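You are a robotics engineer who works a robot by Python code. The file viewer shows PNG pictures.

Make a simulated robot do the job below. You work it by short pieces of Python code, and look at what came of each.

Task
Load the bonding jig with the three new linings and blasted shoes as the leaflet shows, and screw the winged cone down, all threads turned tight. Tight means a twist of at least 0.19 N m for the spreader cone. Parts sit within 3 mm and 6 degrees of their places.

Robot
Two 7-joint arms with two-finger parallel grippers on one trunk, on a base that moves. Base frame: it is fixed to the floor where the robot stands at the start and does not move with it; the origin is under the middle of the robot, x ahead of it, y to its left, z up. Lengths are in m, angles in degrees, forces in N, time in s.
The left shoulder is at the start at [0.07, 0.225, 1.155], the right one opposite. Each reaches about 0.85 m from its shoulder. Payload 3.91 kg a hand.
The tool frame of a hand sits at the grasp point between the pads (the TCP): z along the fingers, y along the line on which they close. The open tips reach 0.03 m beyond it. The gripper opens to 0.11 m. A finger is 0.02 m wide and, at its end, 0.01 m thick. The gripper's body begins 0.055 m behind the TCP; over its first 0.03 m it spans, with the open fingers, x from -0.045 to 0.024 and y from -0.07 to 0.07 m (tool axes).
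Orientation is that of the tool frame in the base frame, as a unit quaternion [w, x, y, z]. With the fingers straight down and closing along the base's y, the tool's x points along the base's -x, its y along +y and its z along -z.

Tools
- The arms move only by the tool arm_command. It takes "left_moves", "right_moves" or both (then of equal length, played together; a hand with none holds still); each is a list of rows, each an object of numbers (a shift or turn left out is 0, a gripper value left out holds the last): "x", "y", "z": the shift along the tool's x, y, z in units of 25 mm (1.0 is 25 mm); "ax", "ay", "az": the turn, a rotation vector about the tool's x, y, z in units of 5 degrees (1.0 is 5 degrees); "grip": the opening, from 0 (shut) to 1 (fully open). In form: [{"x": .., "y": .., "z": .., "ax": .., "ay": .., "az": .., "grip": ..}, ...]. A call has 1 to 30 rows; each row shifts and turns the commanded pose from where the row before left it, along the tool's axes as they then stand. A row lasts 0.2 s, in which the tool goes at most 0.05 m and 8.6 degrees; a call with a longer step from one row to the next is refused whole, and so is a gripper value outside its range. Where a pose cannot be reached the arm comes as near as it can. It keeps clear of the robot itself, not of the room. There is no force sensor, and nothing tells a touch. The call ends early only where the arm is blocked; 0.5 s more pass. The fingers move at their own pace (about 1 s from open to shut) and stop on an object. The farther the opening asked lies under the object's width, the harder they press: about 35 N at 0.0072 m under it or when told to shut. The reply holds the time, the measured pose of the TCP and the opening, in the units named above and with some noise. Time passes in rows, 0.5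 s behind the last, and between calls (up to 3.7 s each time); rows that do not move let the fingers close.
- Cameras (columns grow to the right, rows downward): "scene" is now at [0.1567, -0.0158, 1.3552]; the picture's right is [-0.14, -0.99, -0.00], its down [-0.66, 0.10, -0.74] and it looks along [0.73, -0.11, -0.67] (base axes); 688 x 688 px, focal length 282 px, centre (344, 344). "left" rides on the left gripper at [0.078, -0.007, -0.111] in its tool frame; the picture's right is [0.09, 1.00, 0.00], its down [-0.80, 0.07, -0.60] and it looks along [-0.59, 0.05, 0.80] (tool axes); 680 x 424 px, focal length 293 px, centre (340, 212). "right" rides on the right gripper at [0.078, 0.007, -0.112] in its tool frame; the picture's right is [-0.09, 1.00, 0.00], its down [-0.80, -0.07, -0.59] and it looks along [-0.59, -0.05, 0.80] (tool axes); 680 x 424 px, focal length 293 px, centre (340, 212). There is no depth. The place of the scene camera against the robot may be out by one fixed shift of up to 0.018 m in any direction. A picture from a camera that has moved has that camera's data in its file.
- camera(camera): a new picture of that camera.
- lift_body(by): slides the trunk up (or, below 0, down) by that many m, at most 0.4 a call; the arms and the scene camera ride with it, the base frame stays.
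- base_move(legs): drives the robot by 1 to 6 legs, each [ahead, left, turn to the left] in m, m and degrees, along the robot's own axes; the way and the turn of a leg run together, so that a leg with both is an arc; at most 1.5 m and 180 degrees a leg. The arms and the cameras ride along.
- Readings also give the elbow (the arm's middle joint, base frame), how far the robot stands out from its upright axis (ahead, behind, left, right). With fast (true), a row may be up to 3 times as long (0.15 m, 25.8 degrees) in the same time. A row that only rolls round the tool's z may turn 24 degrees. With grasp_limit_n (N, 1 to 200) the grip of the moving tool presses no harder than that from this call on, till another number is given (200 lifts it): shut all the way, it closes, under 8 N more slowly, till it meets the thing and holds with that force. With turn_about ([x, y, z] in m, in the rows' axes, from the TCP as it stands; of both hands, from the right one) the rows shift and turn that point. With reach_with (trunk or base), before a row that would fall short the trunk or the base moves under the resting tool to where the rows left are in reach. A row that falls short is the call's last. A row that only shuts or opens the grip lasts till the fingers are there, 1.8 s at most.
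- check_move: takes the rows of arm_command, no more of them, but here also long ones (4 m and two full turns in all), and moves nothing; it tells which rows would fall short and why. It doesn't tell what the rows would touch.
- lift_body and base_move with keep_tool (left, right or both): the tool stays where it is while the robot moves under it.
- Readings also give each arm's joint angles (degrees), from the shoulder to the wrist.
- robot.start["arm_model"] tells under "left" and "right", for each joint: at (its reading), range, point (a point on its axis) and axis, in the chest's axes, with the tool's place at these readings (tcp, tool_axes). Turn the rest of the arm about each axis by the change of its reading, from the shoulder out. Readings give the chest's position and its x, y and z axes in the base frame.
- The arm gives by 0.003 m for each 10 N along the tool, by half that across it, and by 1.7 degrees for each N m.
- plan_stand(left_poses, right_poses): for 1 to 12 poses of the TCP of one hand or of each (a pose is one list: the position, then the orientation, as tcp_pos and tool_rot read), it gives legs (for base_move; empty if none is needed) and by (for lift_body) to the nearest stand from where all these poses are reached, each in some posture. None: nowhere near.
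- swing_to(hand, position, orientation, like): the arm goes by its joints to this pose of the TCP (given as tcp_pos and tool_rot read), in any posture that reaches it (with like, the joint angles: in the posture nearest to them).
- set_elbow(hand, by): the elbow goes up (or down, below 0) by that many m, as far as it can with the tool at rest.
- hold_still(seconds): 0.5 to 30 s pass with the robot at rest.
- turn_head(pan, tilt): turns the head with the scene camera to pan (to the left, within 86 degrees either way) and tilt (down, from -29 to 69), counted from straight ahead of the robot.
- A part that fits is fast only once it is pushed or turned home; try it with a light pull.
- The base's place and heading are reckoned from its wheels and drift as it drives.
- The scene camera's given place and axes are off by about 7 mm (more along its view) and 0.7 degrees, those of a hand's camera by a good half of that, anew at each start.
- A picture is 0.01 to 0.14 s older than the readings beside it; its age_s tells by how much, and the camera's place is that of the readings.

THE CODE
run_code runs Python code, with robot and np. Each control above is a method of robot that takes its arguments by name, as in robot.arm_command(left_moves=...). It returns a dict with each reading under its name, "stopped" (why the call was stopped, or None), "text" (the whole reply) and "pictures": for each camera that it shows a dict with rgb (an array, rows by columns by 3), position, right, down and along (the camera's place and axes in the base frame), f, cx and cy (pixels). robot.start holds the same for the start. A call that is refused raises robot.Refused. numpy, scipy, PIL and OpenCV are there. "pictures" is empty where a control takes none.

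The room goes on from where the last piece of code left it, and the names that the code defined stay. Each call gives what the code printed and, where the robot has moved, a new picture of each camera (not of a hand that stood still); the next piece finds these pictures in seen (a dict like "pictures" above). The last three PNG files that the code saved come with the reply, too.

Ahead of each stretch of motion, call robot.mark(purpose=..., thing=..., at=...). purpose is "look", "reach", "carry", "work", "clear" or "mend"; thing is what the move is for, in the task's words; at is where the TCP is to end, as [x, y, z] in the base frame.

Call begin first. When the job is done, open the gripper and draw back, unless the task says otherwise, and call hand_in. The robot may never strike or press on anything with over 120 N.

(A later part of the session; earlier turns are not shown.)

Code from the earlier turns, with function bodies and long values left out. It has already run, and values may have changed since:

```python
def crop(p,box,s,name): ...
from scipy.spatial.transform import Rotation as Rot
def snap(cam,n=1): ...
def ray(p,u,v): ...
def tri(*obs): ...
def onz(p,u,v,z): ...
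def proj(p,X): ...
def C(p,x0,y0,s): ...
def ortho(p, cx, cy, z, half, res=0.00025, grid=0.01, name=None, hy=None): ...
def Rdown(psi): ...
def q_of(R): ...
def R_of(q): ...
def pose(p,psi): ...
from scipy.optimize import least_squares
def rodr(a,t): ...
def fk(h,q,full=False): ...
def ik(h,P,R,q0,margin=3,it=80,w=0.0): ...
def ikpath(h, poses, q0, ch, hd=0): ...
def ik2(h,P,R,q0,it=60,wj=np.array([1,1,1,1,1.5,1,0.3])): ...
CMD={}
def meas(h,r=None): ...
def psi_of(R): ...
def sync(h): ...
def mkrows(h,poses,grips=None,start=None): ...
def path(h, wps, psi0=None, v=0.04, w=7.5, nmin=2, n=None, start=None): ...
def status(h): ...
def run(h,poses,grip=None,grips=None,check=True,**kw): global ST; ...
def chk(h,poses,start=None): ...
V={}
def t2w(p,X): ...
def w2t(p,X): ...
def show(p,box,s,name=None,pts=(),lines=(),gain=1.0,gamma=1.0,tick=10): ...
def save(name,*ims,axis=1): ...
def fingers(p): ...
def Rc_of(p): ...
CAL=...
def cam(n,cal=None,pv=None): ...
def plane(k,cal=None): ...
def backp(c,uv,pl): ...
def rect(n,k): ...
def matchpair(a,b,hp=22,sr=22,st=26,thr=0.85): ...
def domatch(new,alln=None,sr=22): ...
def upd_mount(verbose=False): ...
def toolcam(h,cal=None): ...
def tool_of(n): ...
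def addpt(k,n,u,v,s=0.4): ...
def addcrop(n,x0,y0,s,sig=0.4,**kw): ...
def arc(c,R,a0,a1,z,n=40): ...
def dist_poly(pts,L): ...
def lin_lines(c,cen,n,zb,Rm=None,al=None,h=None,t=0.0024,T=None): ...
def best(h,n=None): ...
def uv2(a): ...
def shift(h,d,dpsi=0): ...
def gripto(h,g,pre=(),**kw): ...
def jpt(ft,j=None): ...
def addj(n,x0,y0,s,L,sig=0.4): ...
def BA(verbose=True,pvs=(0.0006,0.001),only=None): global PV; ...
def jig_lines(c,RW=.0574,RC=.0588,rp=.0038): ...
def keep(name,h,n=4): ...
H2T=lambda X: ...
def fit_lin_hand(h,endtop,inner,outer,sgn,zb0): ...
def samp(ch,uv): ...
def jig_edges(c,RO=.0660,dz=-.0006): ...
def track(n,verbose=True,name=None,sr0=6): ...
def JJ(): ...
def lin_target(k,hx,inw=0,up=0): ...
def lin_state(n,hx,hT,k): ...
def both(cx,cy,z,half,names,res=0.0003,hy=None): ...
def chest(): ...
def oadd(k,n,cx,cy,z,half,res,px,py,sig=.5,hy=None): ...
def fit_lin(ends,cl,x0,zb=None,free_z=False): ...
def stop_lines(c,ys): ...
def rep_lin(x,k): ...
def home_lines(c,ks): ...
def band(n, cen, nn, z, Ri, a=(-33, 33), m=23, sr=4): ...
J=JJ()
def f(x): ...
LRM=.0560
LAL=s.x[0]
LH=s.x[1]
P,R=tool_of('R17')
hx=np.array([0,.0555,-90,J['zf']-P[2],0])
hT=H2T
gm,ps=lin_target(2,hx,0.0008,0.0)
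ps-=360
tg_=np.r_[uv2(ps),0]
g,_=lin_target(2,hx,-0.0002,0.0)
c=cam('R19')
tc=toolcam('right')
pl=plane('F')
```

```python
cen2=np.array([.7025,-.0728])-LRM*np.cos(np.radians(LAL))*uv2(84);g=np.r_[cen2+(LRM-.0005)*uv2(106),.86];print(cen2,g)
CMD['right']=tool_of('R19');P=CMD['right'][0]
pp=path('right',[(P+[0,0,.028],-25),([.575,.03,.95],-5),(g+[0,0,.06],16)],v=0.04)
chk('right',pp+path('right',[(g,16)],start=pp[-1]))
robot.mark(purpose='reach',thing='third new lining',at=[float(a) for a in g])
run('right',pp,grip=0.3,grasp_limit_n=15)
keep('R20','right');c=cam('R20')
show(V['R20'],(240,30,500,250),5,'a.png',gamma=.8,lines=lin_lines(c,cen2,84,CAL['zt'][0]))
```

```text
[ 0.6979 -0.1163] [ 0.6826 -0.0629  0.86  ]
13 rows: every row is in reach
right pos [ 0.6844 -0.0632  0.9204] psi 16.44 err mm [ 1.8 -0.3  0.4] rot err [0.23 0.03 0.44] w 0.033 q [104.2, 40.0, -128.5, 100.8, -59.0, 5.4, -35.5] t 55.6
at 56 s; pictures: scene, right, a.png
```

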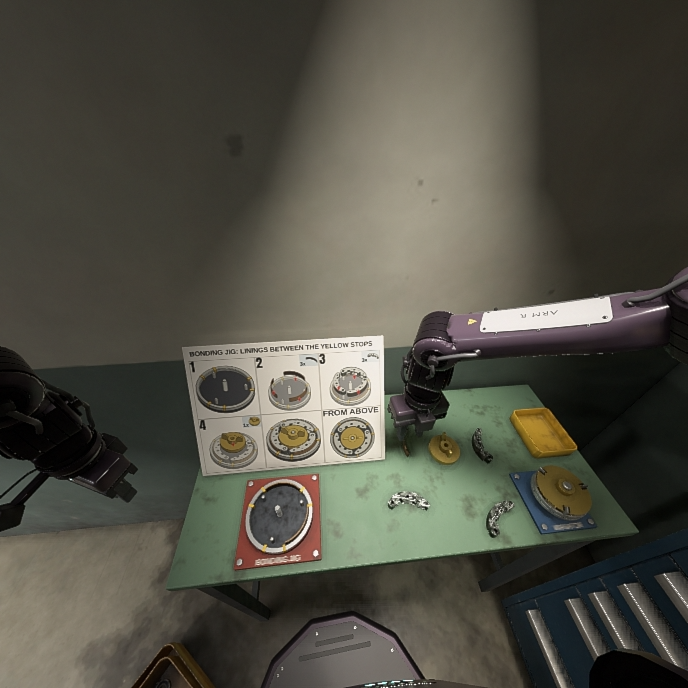

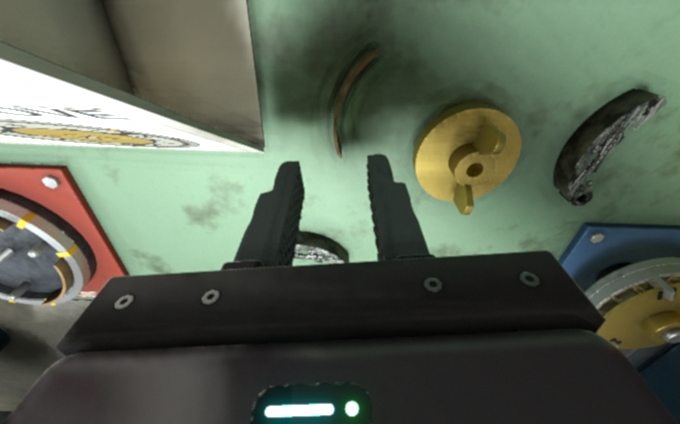

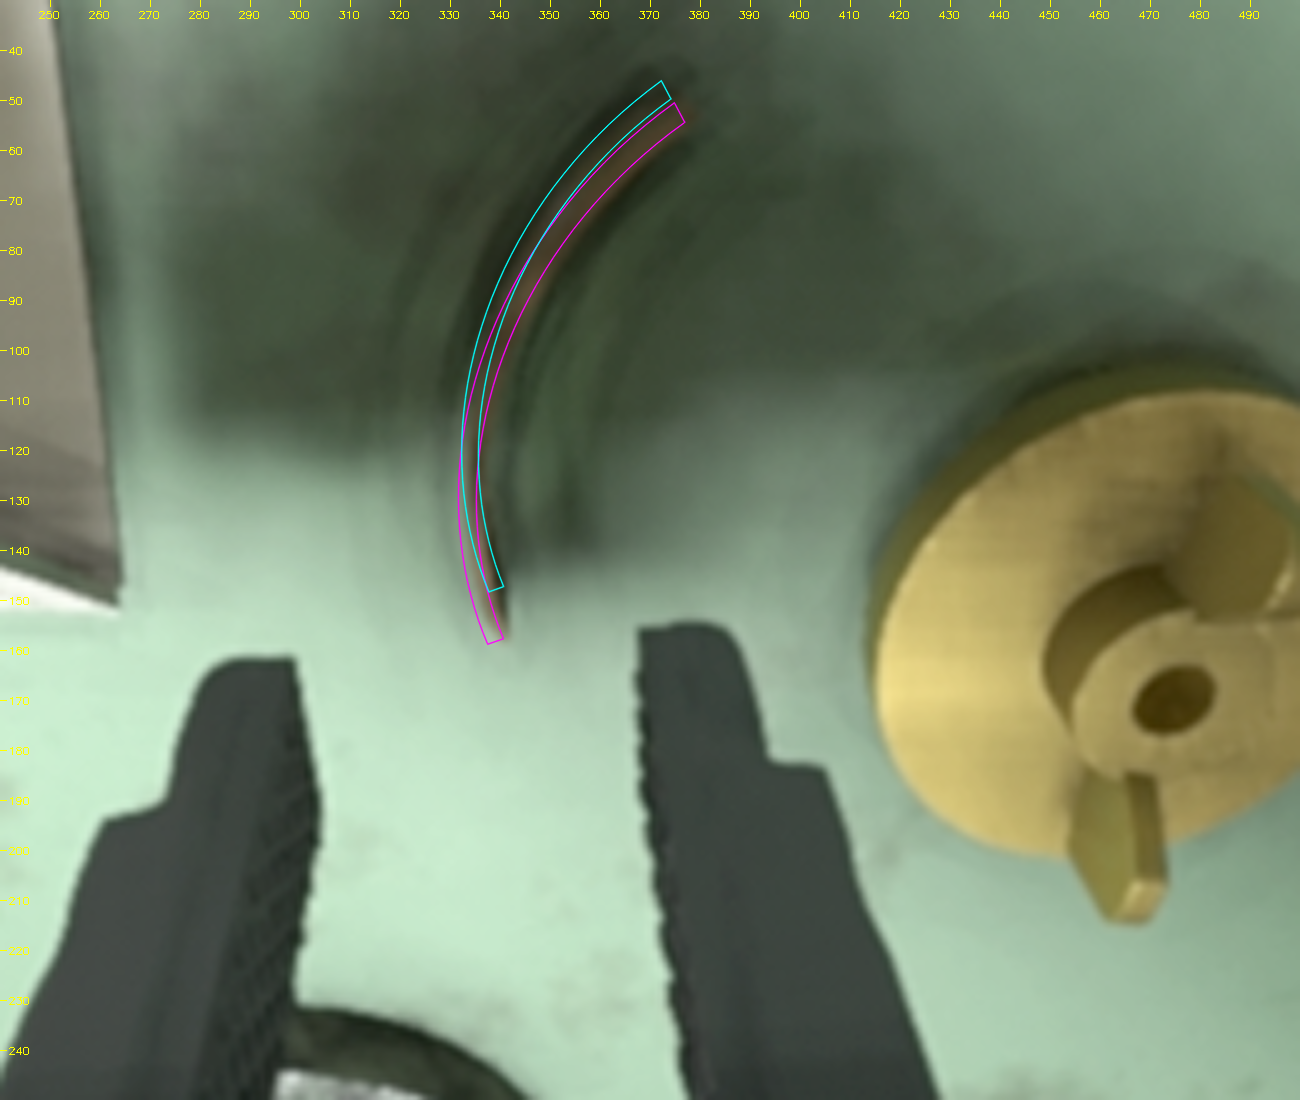

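```python
c=cam('S1');P,R=tool_of('L1')
def box_lines(c,P,R,x0,x1,y0,y1,z0,z1):
    X=np.array([[x,y,z] for x in(x0,x1) for y in(y0,y1) for z in(z0,z1)])@R.T+P;u=proj(c,X)
    return [u[[i,j]] for i in range(8) for j in range(i) if bin(i^j).count('1')==1]
im1=show(V['S1'],(95,130,285,315),4,gamma=.5,lines=box_lines(c,P,R,-.045,.024,-.06,.06,-.11,-.055)+box_lines(c,P,R,.06,.11,-.03,.016,-.15,-.1))
keep('S3','scene');c=cam('S3');P,R=tool_of('R20')
im2=show(V['S3'],(365,340,470,465),6,gamma=.5,lines=box_lines(c,P,R,-.045,.024,-.06,.06,-.11,-.055))
save('a.png',im1,im2)
def leaf_clear(P,R,boxes=((-.045,.026,-.062,.062,-.12,-.055),(.05,.115,-.03,.035,-.16,-.09))):
    O,e1,e2=plane('F');E0=np.array([0.6563,-0.0133,0.8253])
    S=np.array([E0+a*e1+b*e2 for a in np.arange(0,.305,.003) for b in np.arange(0,.42,.004)]);T=(S-P)@R
    return [round(1000*np.linalg.norm(np.maximum(np.maximum(np.array(b[0::2])-T,T-np.array(b[1::2])),0),axis=1).min(),1) for b in boxes]
for z in(.92,.89,.86):print(leaf_clear(np.r_[g[:2],z],Rdown(16)))
```

```text
[np.float64(41.7), np.float64(10.4)]
[np.float64(26.8), np.float64(10.4)]
[np.float64(11.9), np.float64(12.2)]
at 56 s; pictures: a.png
```

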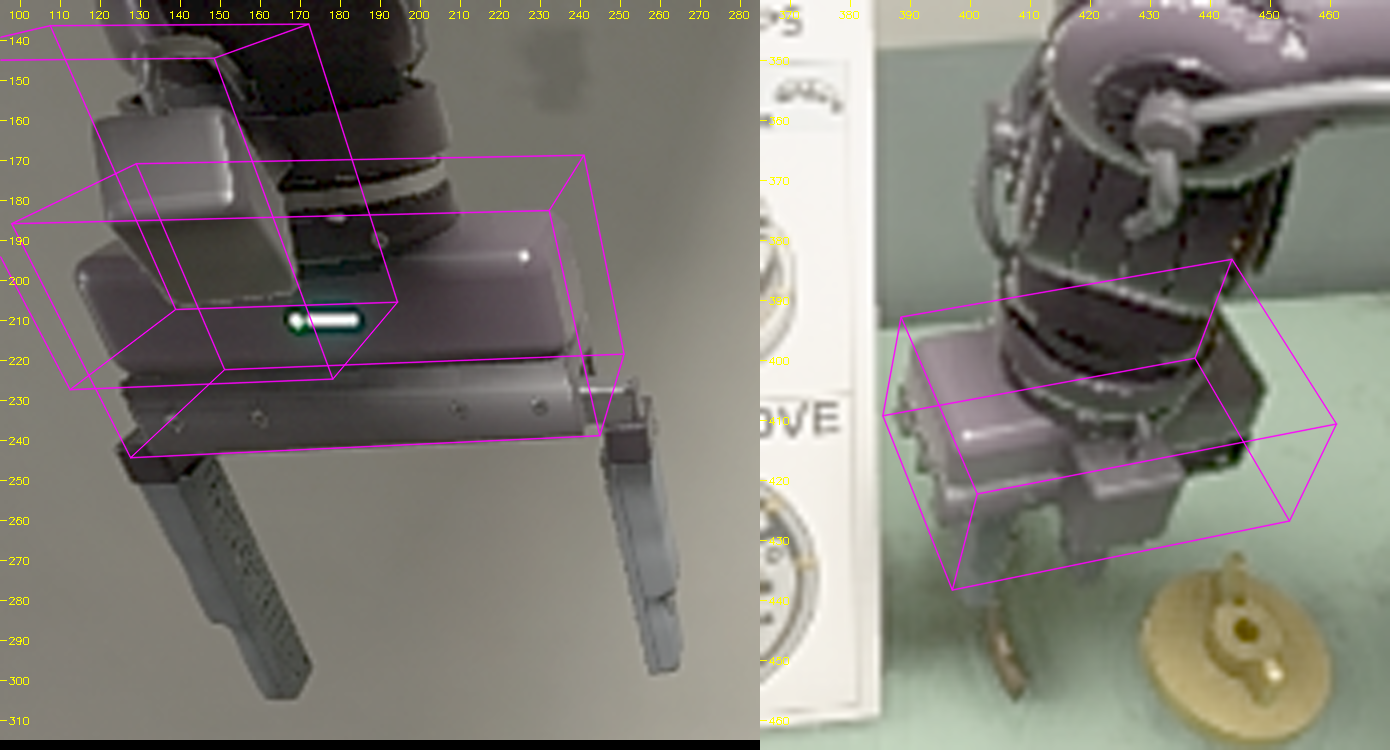

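```python
CMD['right']=best('right','R20')
LIN2=fit_lin([('R20',1,340.3,157.8)],dict(R20=[(360,66),(345.5,85),(337.8,105),(335,125),(336.3,143)]),[*cen2,84])
g=np.r_[LIN2[:2]+(LRM-.0005)*uv2(LIN2[2]+22),.860];print(g)
run('right',path('right',[(g,LIN2[2]+22-90)],v=0.02),grip=0.15)
keep('R21','right');c=cam('R21');print(tool_of('R21')[0])
show(V['R21'],(290,50,420,220),6,'a.png',gamma=.6,lines=lin_lines(c,LIN2[:2],LIN2[2],CAL['zt'][0]))
```

```text
[ 0.6994 -0.1167 84.8788  0.    ] [ 0.3 -0.1 -0.3  0.6  0.1 -0.4 -0.3  0. ]
[ 0.6832 -0.0636  0.86  ]
right pos [ 0.6835 -0.0626  0.8595] psi 16.55 err mm [ 0.3  1.  -0.5] rot err [-0.08 -0.24 -0.33] w 0.0177 q [93.3, 38.0, -126.3, 94.4, -55.5, -0.2, -38.5] t 57.1
[ 0.6814 -0.0626  0.8598]
at 57 s; pictures: scene, right, a.png
```

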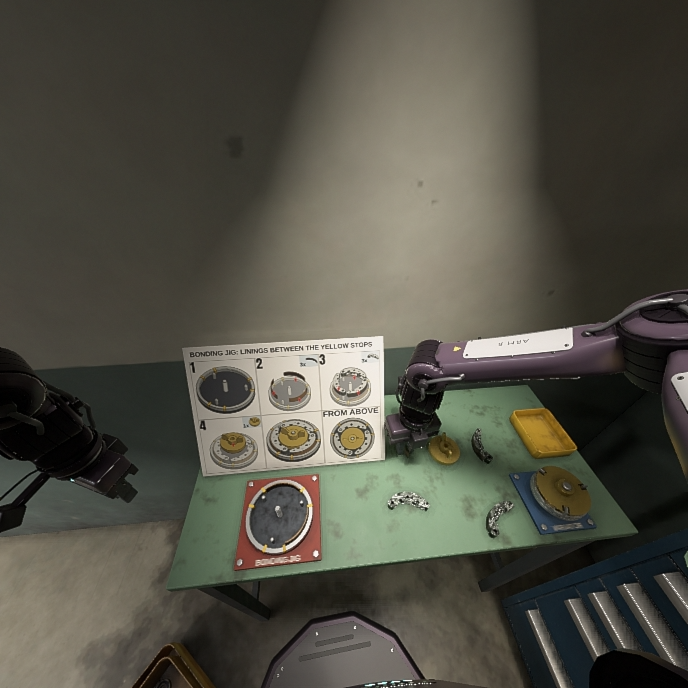

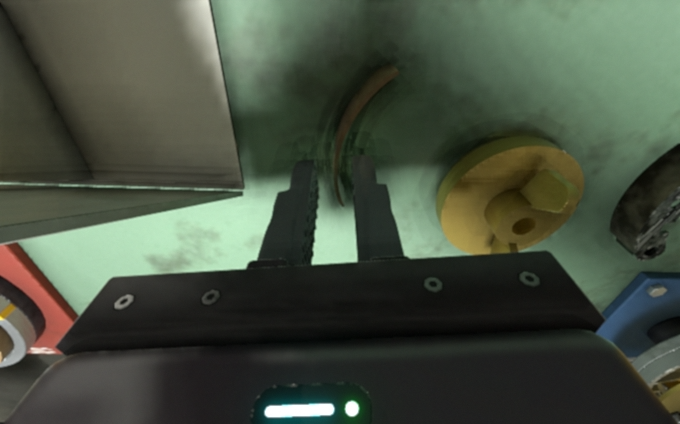

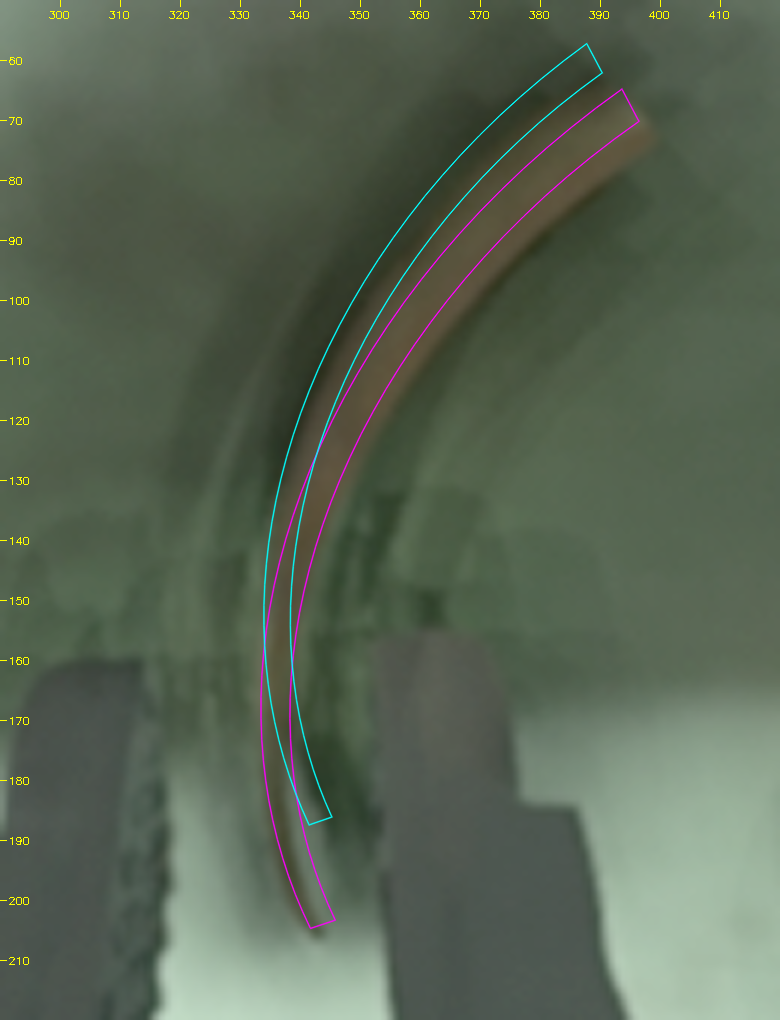

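```python
gripto('right',0.0,grasp_limit_n=20)
keep('R22','right');print(tool_of('R22')[0])
P=CMD['right'][0]
hx0=np.array([0,-.0555,68,-.041,0]);g,ps=lin_target(1,hx0,.002,.025);print(g,ps)
pp=path('right',[(P+[-.008,-.002,.05],17),([.58,.0,.945],30),([.485,.205,.94],54),(g,ps)],v=0.042)
print([min(leaf_clear(*p)) for p in pp]);chk('right',pp)
show(V['R22'],(290,50,420,220),6,'a.png',gamma=.6)
```

```text
right pos [ 0.6833 -0.0627  0.8599] psi 16.44 err mm [ 0.1  0.9 -0.1] rot err [-0.23 -0.03 -0.44] w 0.0023 q [93.4, 37.9, -126.3, 94.3, -55.8, 0.0, -38.5] t 58.2
[ 0.6818 -0.0628  0.8594]
[0.4735 0.2341 0.9041] 56.395417809653324
[np.float64(10.7), np.float64(9.0), np.float64(13.8), np.float64(39.6), np.float64(62.9), np.float64(76.9), np.float64(88.9), np.float64(99.4), np.float64(108.7), np.float64(116.9), np.float64(124.1), np.float64(120.7), np.float64(115.1)]
13 rows: every row is in reach
at 58 s; pictures: scene, right, a.png
```

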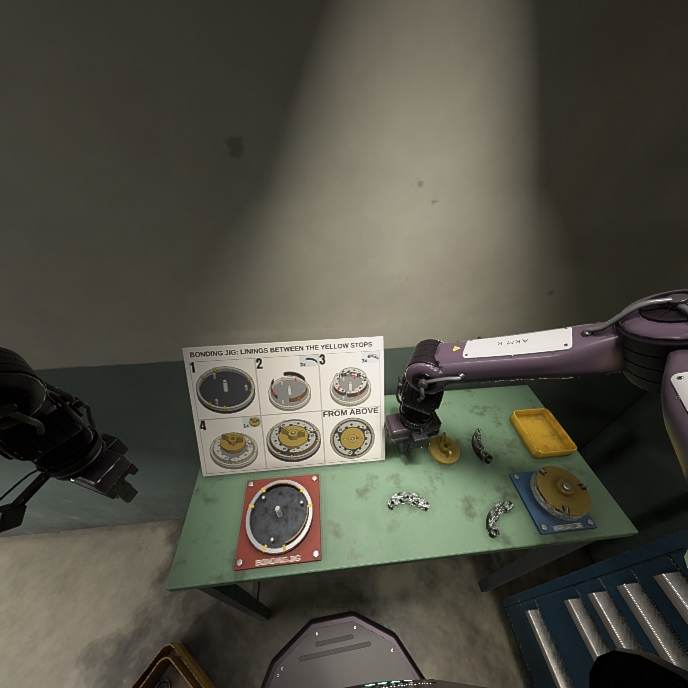

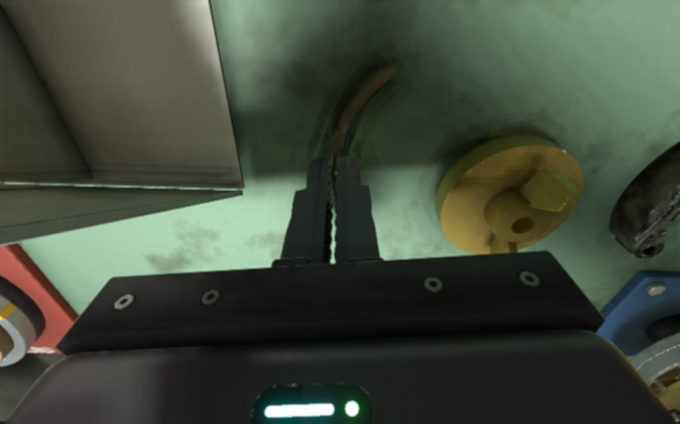

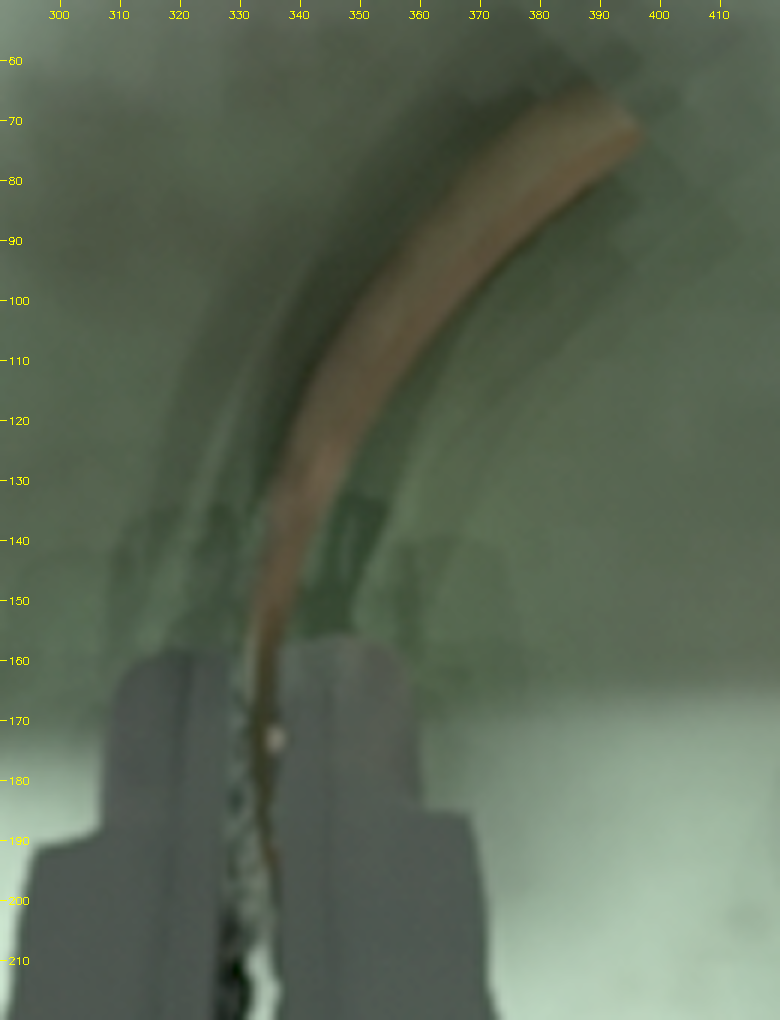

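```python
robot.mark(purpose='carry',thing='third new lining',at=[0.472,0.236,0.879])
run('right',pp)
keep('R23','right');track('R23');keep('L16','left');track('L16')
show(V['R23'],(300,10,590,250),5,'a.png',gamma=.7,lines=home_lines(cam('R23'),[0,2]))
show(V['R23'],(320,55,410,175),10,'b.png',gamma=.6,tick=5)
show(V['L16'],(0,90,160,250),8,'c.png',gamma=.7)
```

```text
right pos [0.4743 0.2364 0.9031] psi 56.05 err mm [ 0.8  2.3 -1. ] rot err [ 0.05 -0.1  -0.34] w 0.002 q [92.9, -13.5, -114.7, 89.8, -64.6, 2.6, -30.3] t 61.3
R23 edges 70 30 rms 0.40 ring bias 0.27 pv [ 1.2  0.   0.2  0.1 -0.8 -2. ] tool [0.4741 0.2371 0.9042] psi 55.97
L16 edges 61 10 rms 0.23 ring bias -0.01 pv [-0.5 -0.2 -0.3  0.4  0.8  0.1] tool [0.4985 0.4609 0.9768] psi 166.74
at 61 s; pictures: scene, right, a.png, b.png, c.png
```

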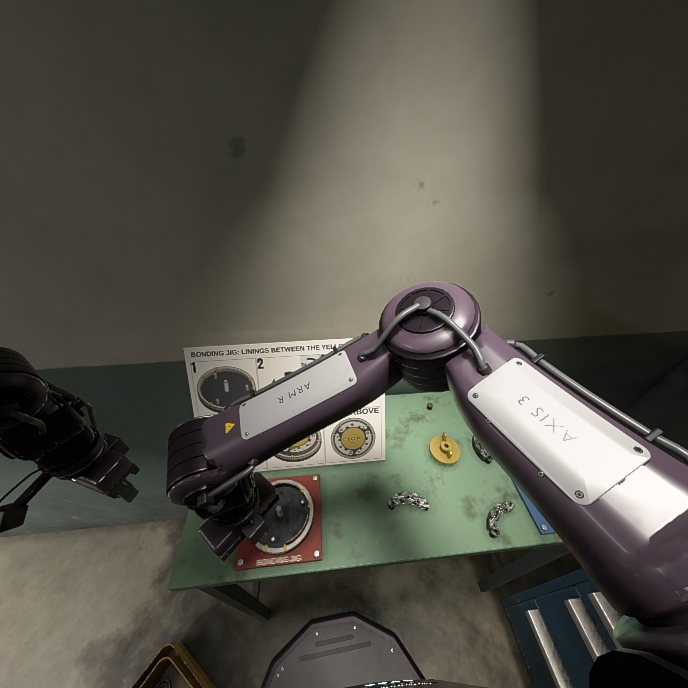

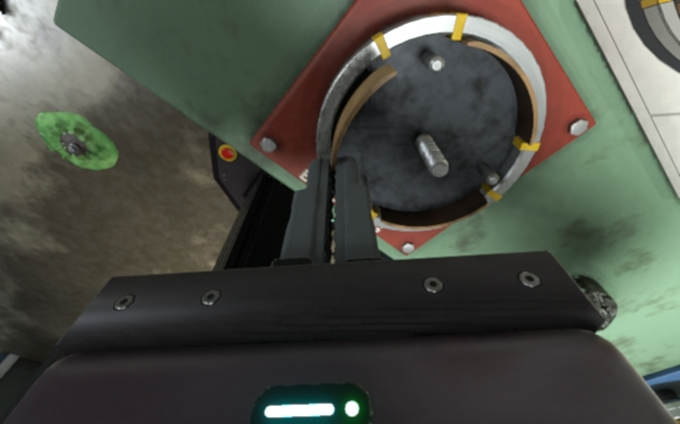

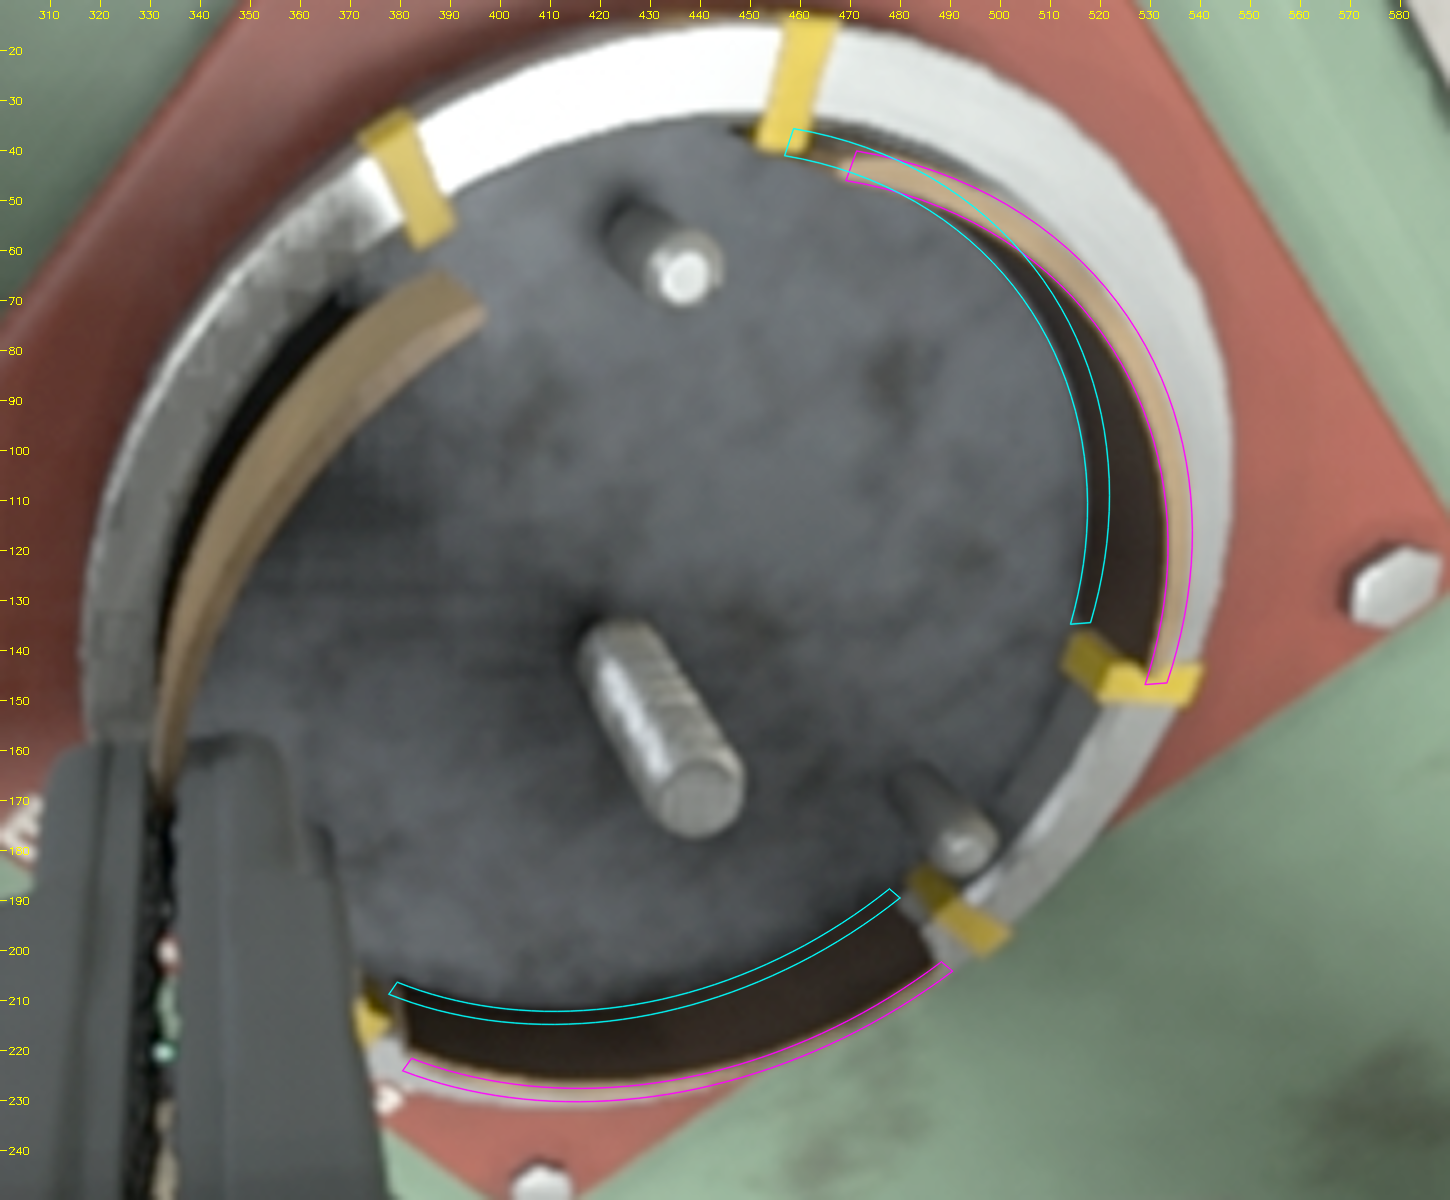

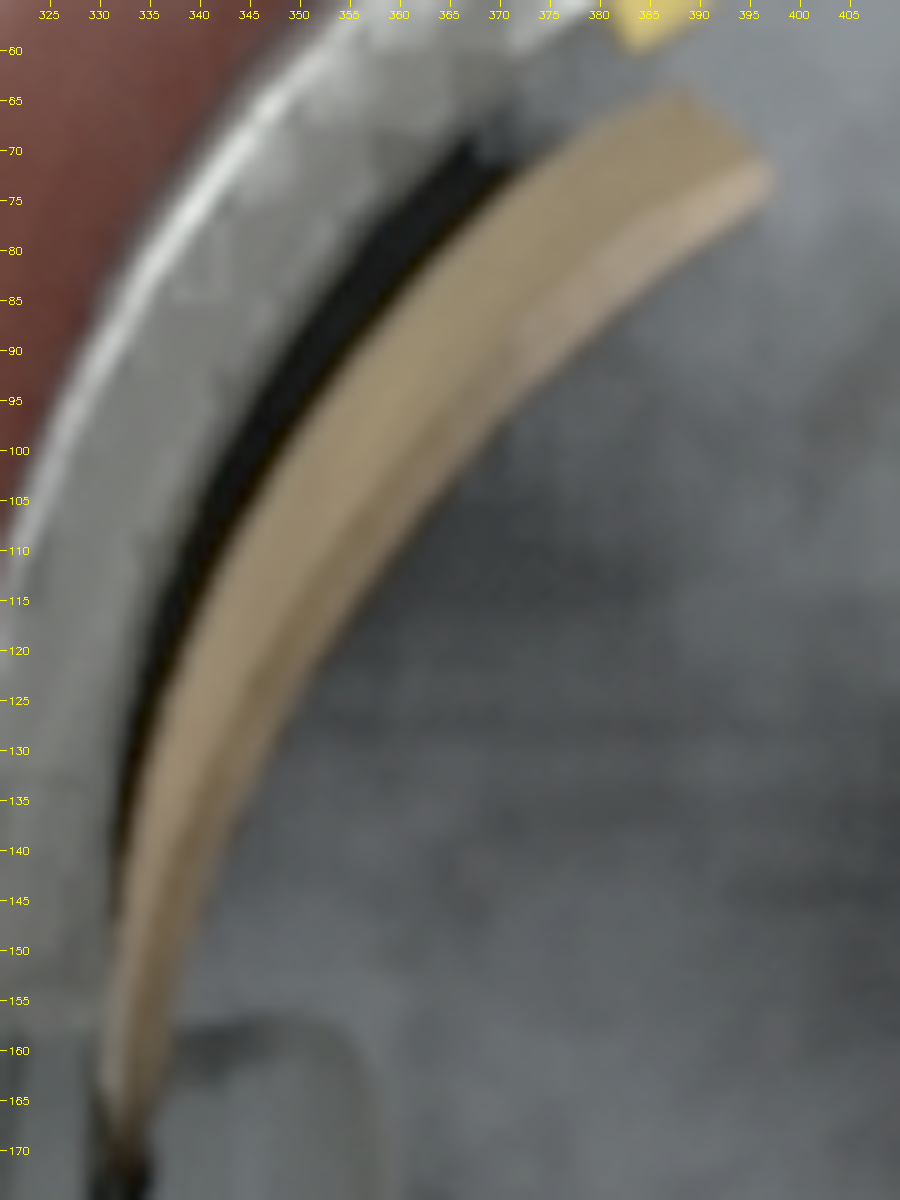

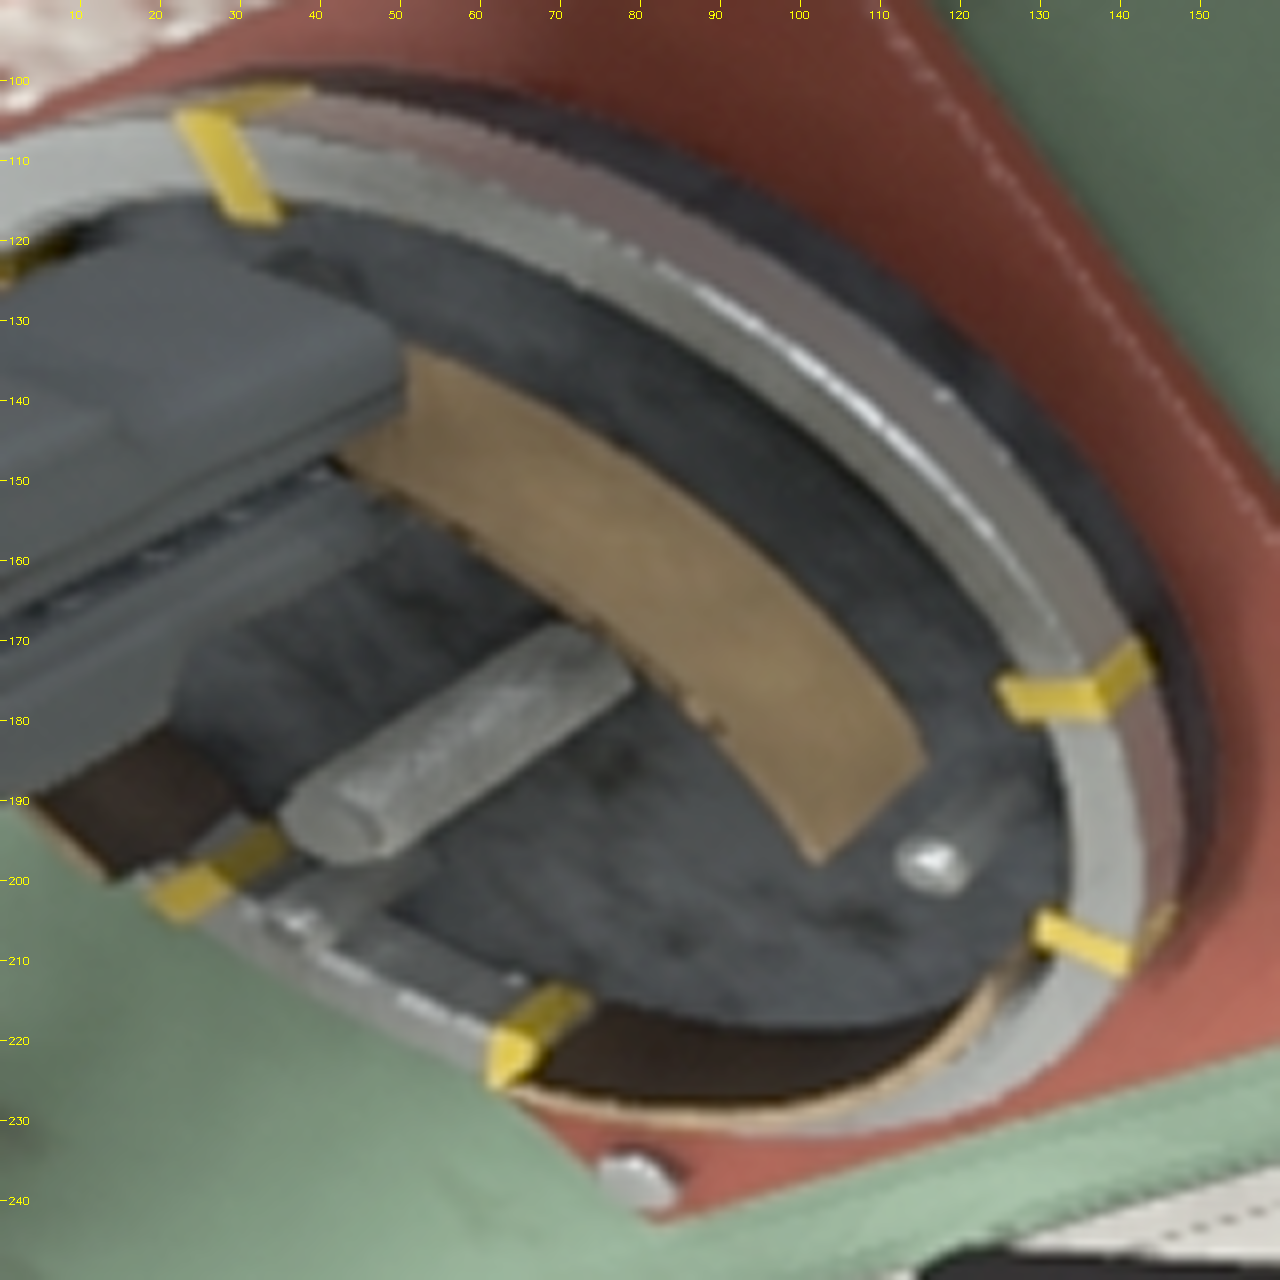

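```python
P,R=tool_of('R23');cR=cam('R23');cL=cam('L16')
def mkT(x): return lambda X:H2T((np.asarray(X)-[0,0,-.026])@Rot.from_rotvec([x[5],x[4],0]).as_matrix().T+[0,0,-.026])
def f(x):
    W=lambda X:mkT(x)(X)@R.T+P;cen=x[:2];n=x[2];zb=x[3];e=n-LAL;Ri=.0547;Ro=.0573
    r=list(proj(cR,W(arc(cen,Ri,e,0,zb+LH,1)))[0]-[397.5,73.8])+list(proj(cR,W(arc(cen,Ri+.0015,e,0,zb,1)))[0]-[388.5,63.8])
    r+=list(dist_poly(np.array([(385,82),(375,91.5),(365,102.5),(355,115.5),(347,128.5),(341.5,141),(337.7,153)]),proj(cR,W(arc(cen,Ri,n-45,n+30,zb+LH)))))
    r+=list(dist_poly(np.array([(370,72.8),(360,81.5),(350,93.5),(343,105),(337.5,118.5),(334,130),(331.5,145)]),proj(cR,W(arc(cen,Ro,n-45,n+30,zb)))))
    r+=list(proj(cL,W(arc(cen,Ri+.0003,e,0,zb+LH,1)))[0]-[102.3,198.3])+list(proj(cL,W(arc(cen,Ri+.0015,e,0,zb,1)))[0]-[116.2,185.4])
    r+=list(dist_poly(np.array([(52,133),(70,141.3),(90,154),(105,167.5)]),proj(cL,W(arc(cen,Ro,n-45,n+30,zb)))))
    return np.r_[r,(zb+.0408)/.001,x[4]/.015,x[5]/.015]
s=least_squares(f,[0,-.0555,68,-.0408,0,0],x_scale=[.001,.001,1,.001,.01,.01]);print(s.x,s.fun.round(1))
hx=s.x;hT=mkT(hx);lin_state('R23',hx,hT,1)
```

```text
[-0.0005 -0.055  65.9854 -0.0409 -0.0099  0.0235] [-0.5  0.   0.1 -1.9  0.3 -0.4 -0.8 -0.8 -0.5 -0.4 -0.2  0.4  1.3  1.6  1.3  0.3 -0.2 -0.7 -0.4 -1.5  0.2  0.1 -0.3  0.1  0.7  0.8 -0.1 -0.7  1.6]
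lining bottom: r [57.3 56.7 55.8] ang [-41.7  -3.7  34.9] above floor [25.1 25.4 25.2]
at 61 s; pictures: none, as the robot has not moved
```

```python
def lin_target2(k,hx,hT,inw=0,up=0,dang=0):
    # hand upright; match the lining's mid-height arc to its place
    J=JJ();th=np.degrees(J['phi'])+120*k+dang
    A=H2T(hT(arc(hx[:2],LRM,hx[2]-LAL,hx[2]+LAL,hx[3]+.004,9)));B=arc([J['x'],J['y']]-inw*uv2(th),LRM,th-LAL,th+LAL,0,9)
    a=A[:,:2]-A[:,:2].mean(0);b=B[:,:2]-B[:,:2].mean(0);psi=np.arctan2((a[:,0]*b[:,1]-a[:,1]*b[:,0]).sum(),(a*b).sum())
    Z=rodr([0,0,1],psi)[:2,:2]
    return np.r_[B[:,:2].mean(0)-Z@A[:,:2].mean(0),J['zf']-(A[:,2].min()-.004)+up],np.degrees(psi)
CMD['right']=tool_of('R23')
g,ps=lin_target2(1,hx,hT,.0017,.002);print(g,ps)
run('right',path('right',[(g+[0,0,.012],ps),(g,ps)],v=0.008))
keep('R24','right');track('R24');lin_state('R24',hx,hT,1);keep('L17','left');track('L17')
def held_lines(n,c):
    P,R=tool_of(n);return lin_lines(c,hx[:2],hx[2],hx[3],T=lambda X:hT(X)@R.T+P,t=.0026)
c=cam('R24')
save('a.png',show(V['R24'],(310,40,420,180),7,gamma=.6,lines=held_lines('R24',c)+stop_lines(c,['y5'])),show(V['R24'],(310,40,420,180),7,gamma=.6))
show(V['L17'],(10,95,160,200),9,'b.png',gamma=.7,lines=held_lines('R24',cam('L17'))+stop_lines(cam('L17'),['y4','y5']))
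```

```text
[0.4731 0.2326 0.8811] 58.40974888850099
right pos [0.4733 0.2318 0.8802] psi 58.67 err mm [ 0.2 -0.8 -0.9] rot err [-0.37  0.19  0.26] w 0.002 q [90.6, -14.1, -117.7, 88.2, -62.2, 1.4, -33.7] t 62.6
R24 edges 59 21 rms 0.42 ring bias 0.11 pv [ 1.   1.   1.3 -0.1 -0.2 -0.2] tool [0.4732 0.2331 0.8797] psi 58.55
lining bottom: r [55.2 54.7 54.8] ang [-39.7  -0.2  39.4] above floor [0.4 0.8 0.7]
L17 edges 56 11 rms 0.25 ring bias 0.04 pv [-0.5 -0.2 -0.3  0.3  0.8  0. ] tool [0.4984 0.4611 0.9767] psi 166.75
at 63 s; pictures: scene, right, a.png, b.png
```

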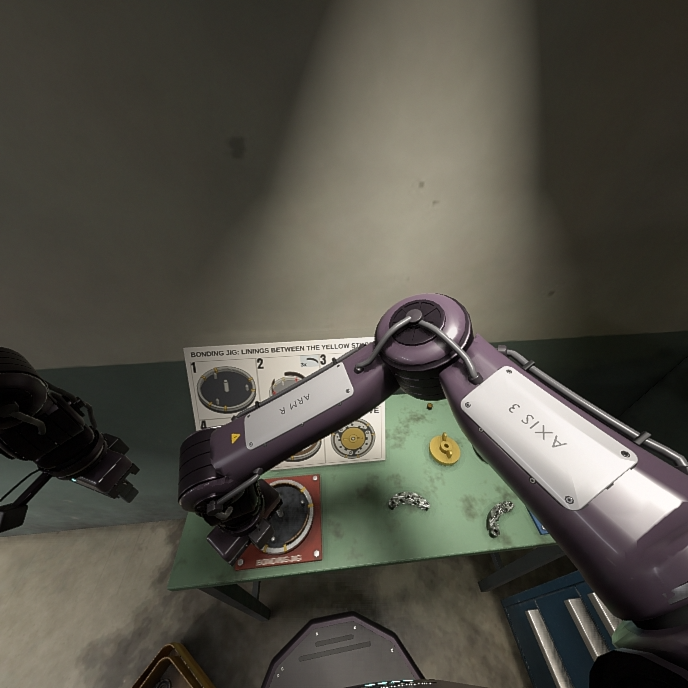

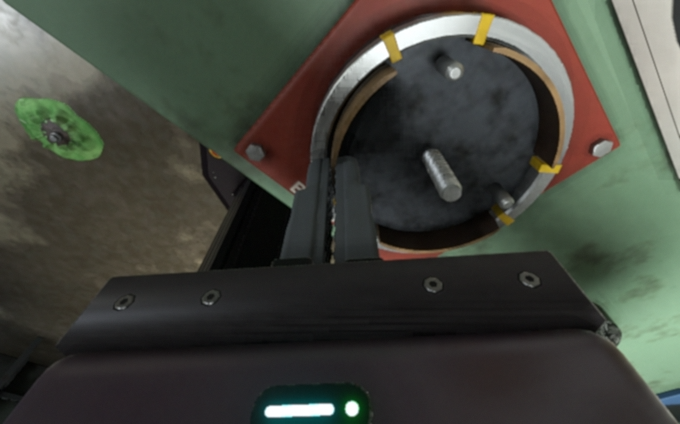

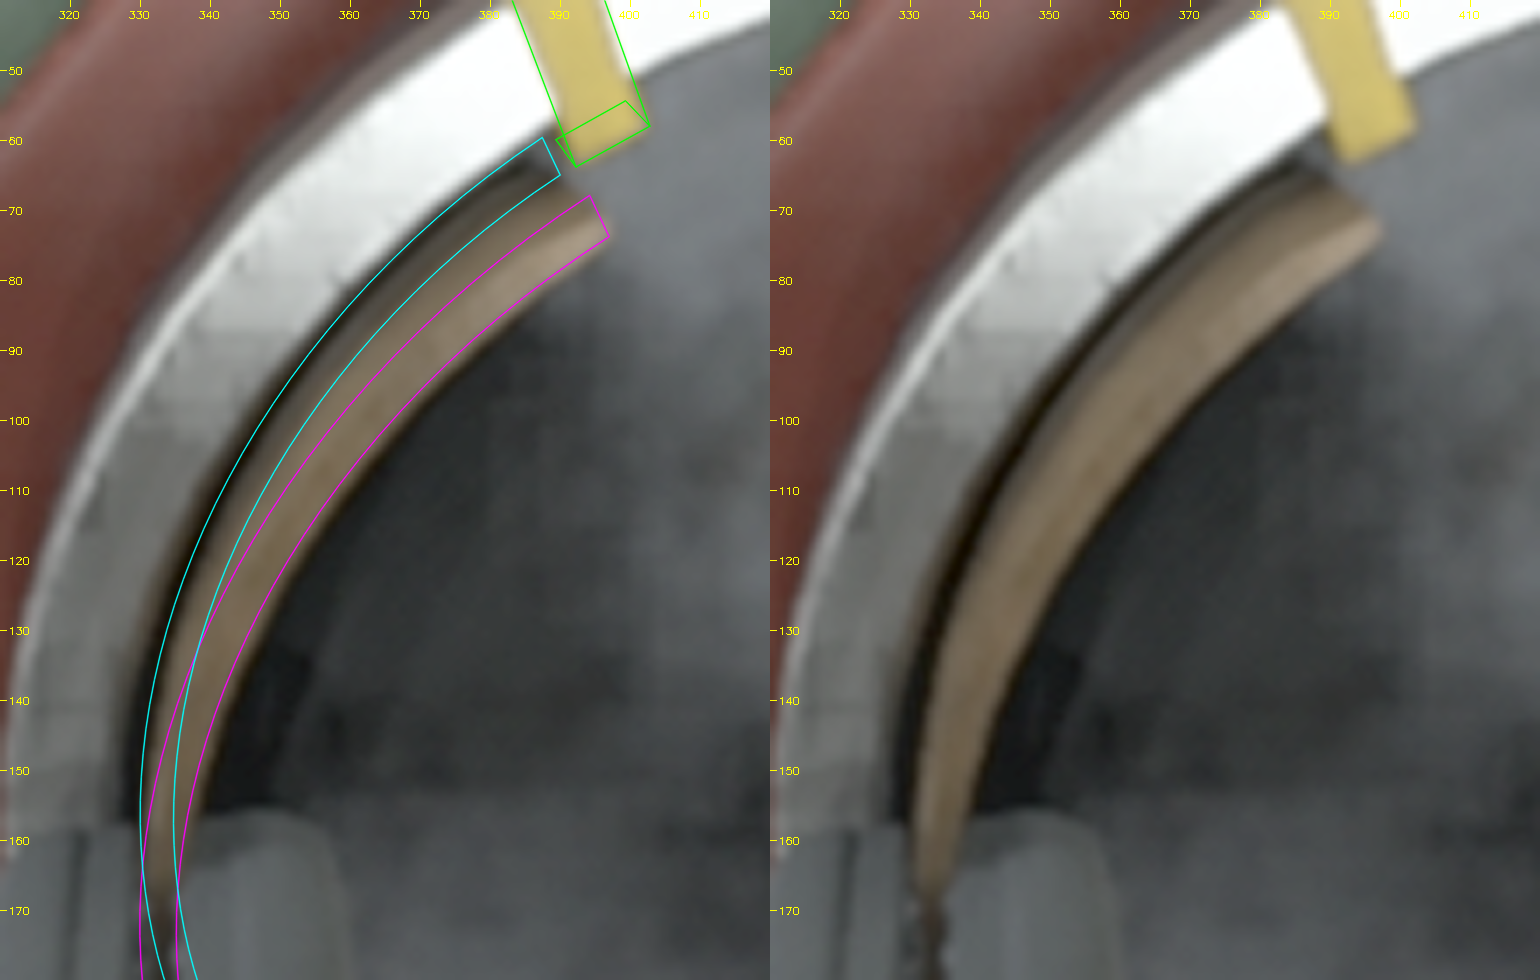

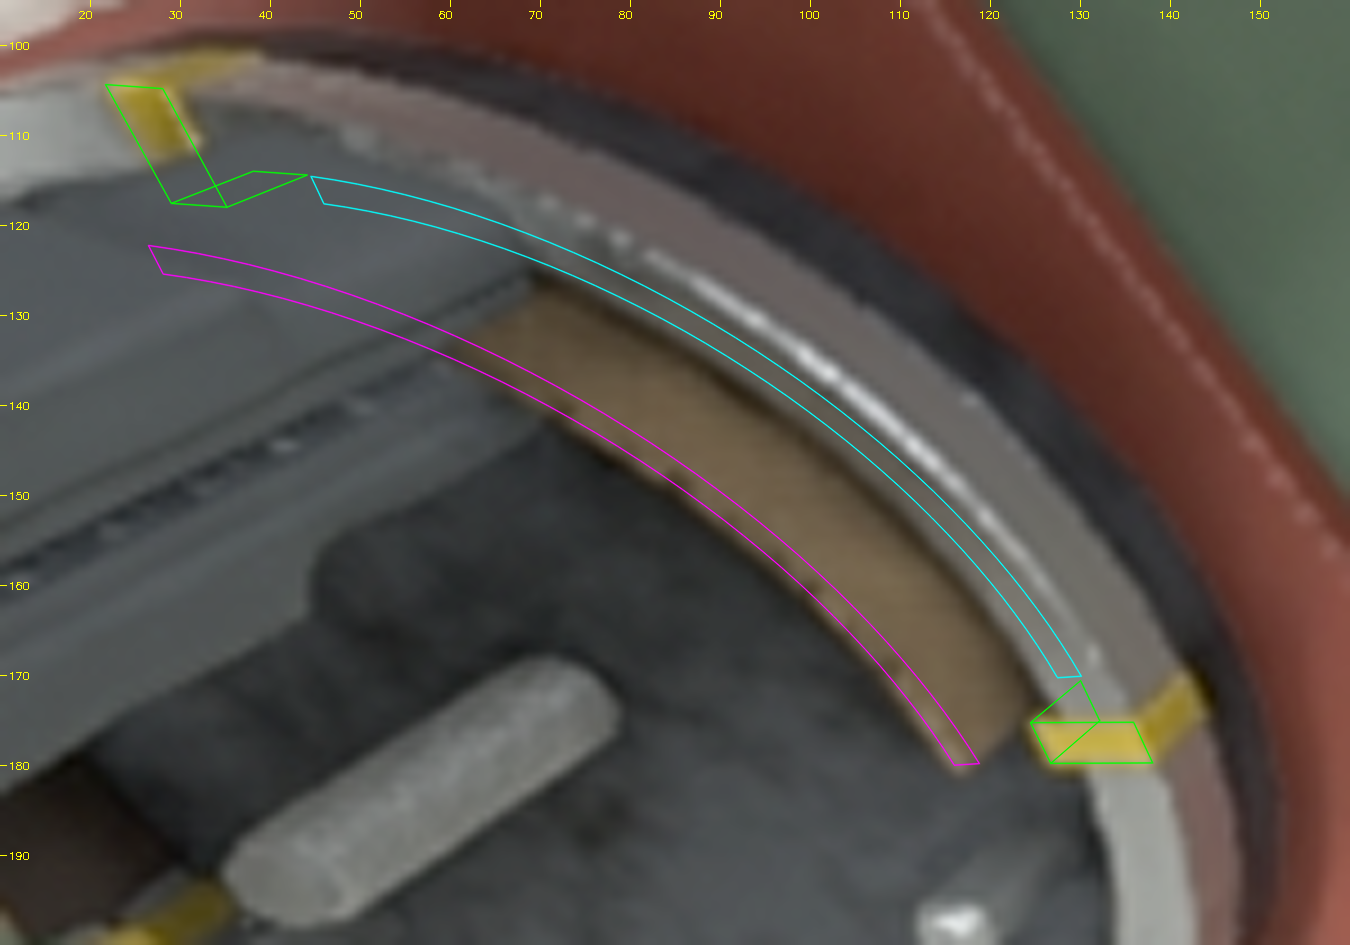

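```python
CMD['right']=tool_of('R24')
g,ps=lin_target2(1,hx,hT,-.0008,-.0004);print(g,ps,g-CMD['right'][0])
run('right',path('right',[(g,ps)],n=2),grip=0.0,grasp_limit_n=10)
keep('R25','right');track('R25');lin_state('R25',hx,hT,1);c=cam('R25')
save('a.png',show(V['R25'],(310,40,420,180),7,gamma=.6,lines=home_lines(c,[1])+stop_lines(c,['y5'])),show(V['R25'],(310,40,420,180),7,gamma=.6))
```

```text
[0.4717 0.2346 0.8787] 58.40974888850099 [-0.0015  0.0016 -0.001 ]
right pos [0.4708 0.2347 0.8781] psi 58.51 err mm [-0.9  0.1 -0.6] rot err [ 0.17 -0.3   0.1 ] w 0.0026 q [90.4, -14.4, -117.8, 88.3, -62.0, 0.6, -33.4] t 63.4
R25 edges 56 21 rms 0.40 ring bias -0.01 pv [ 1.2  0.6  1.3  0.1 -0.5 -1.5] tool [0.4713 0.2345 0.8781] psi 58.60
lining bottom: r [56.8 57.  56.8] ang [-37.9   0.2  38.2] above floor [-0.7 -0.6 -1.1]
at 63 s; pictures: scene, a.png
```

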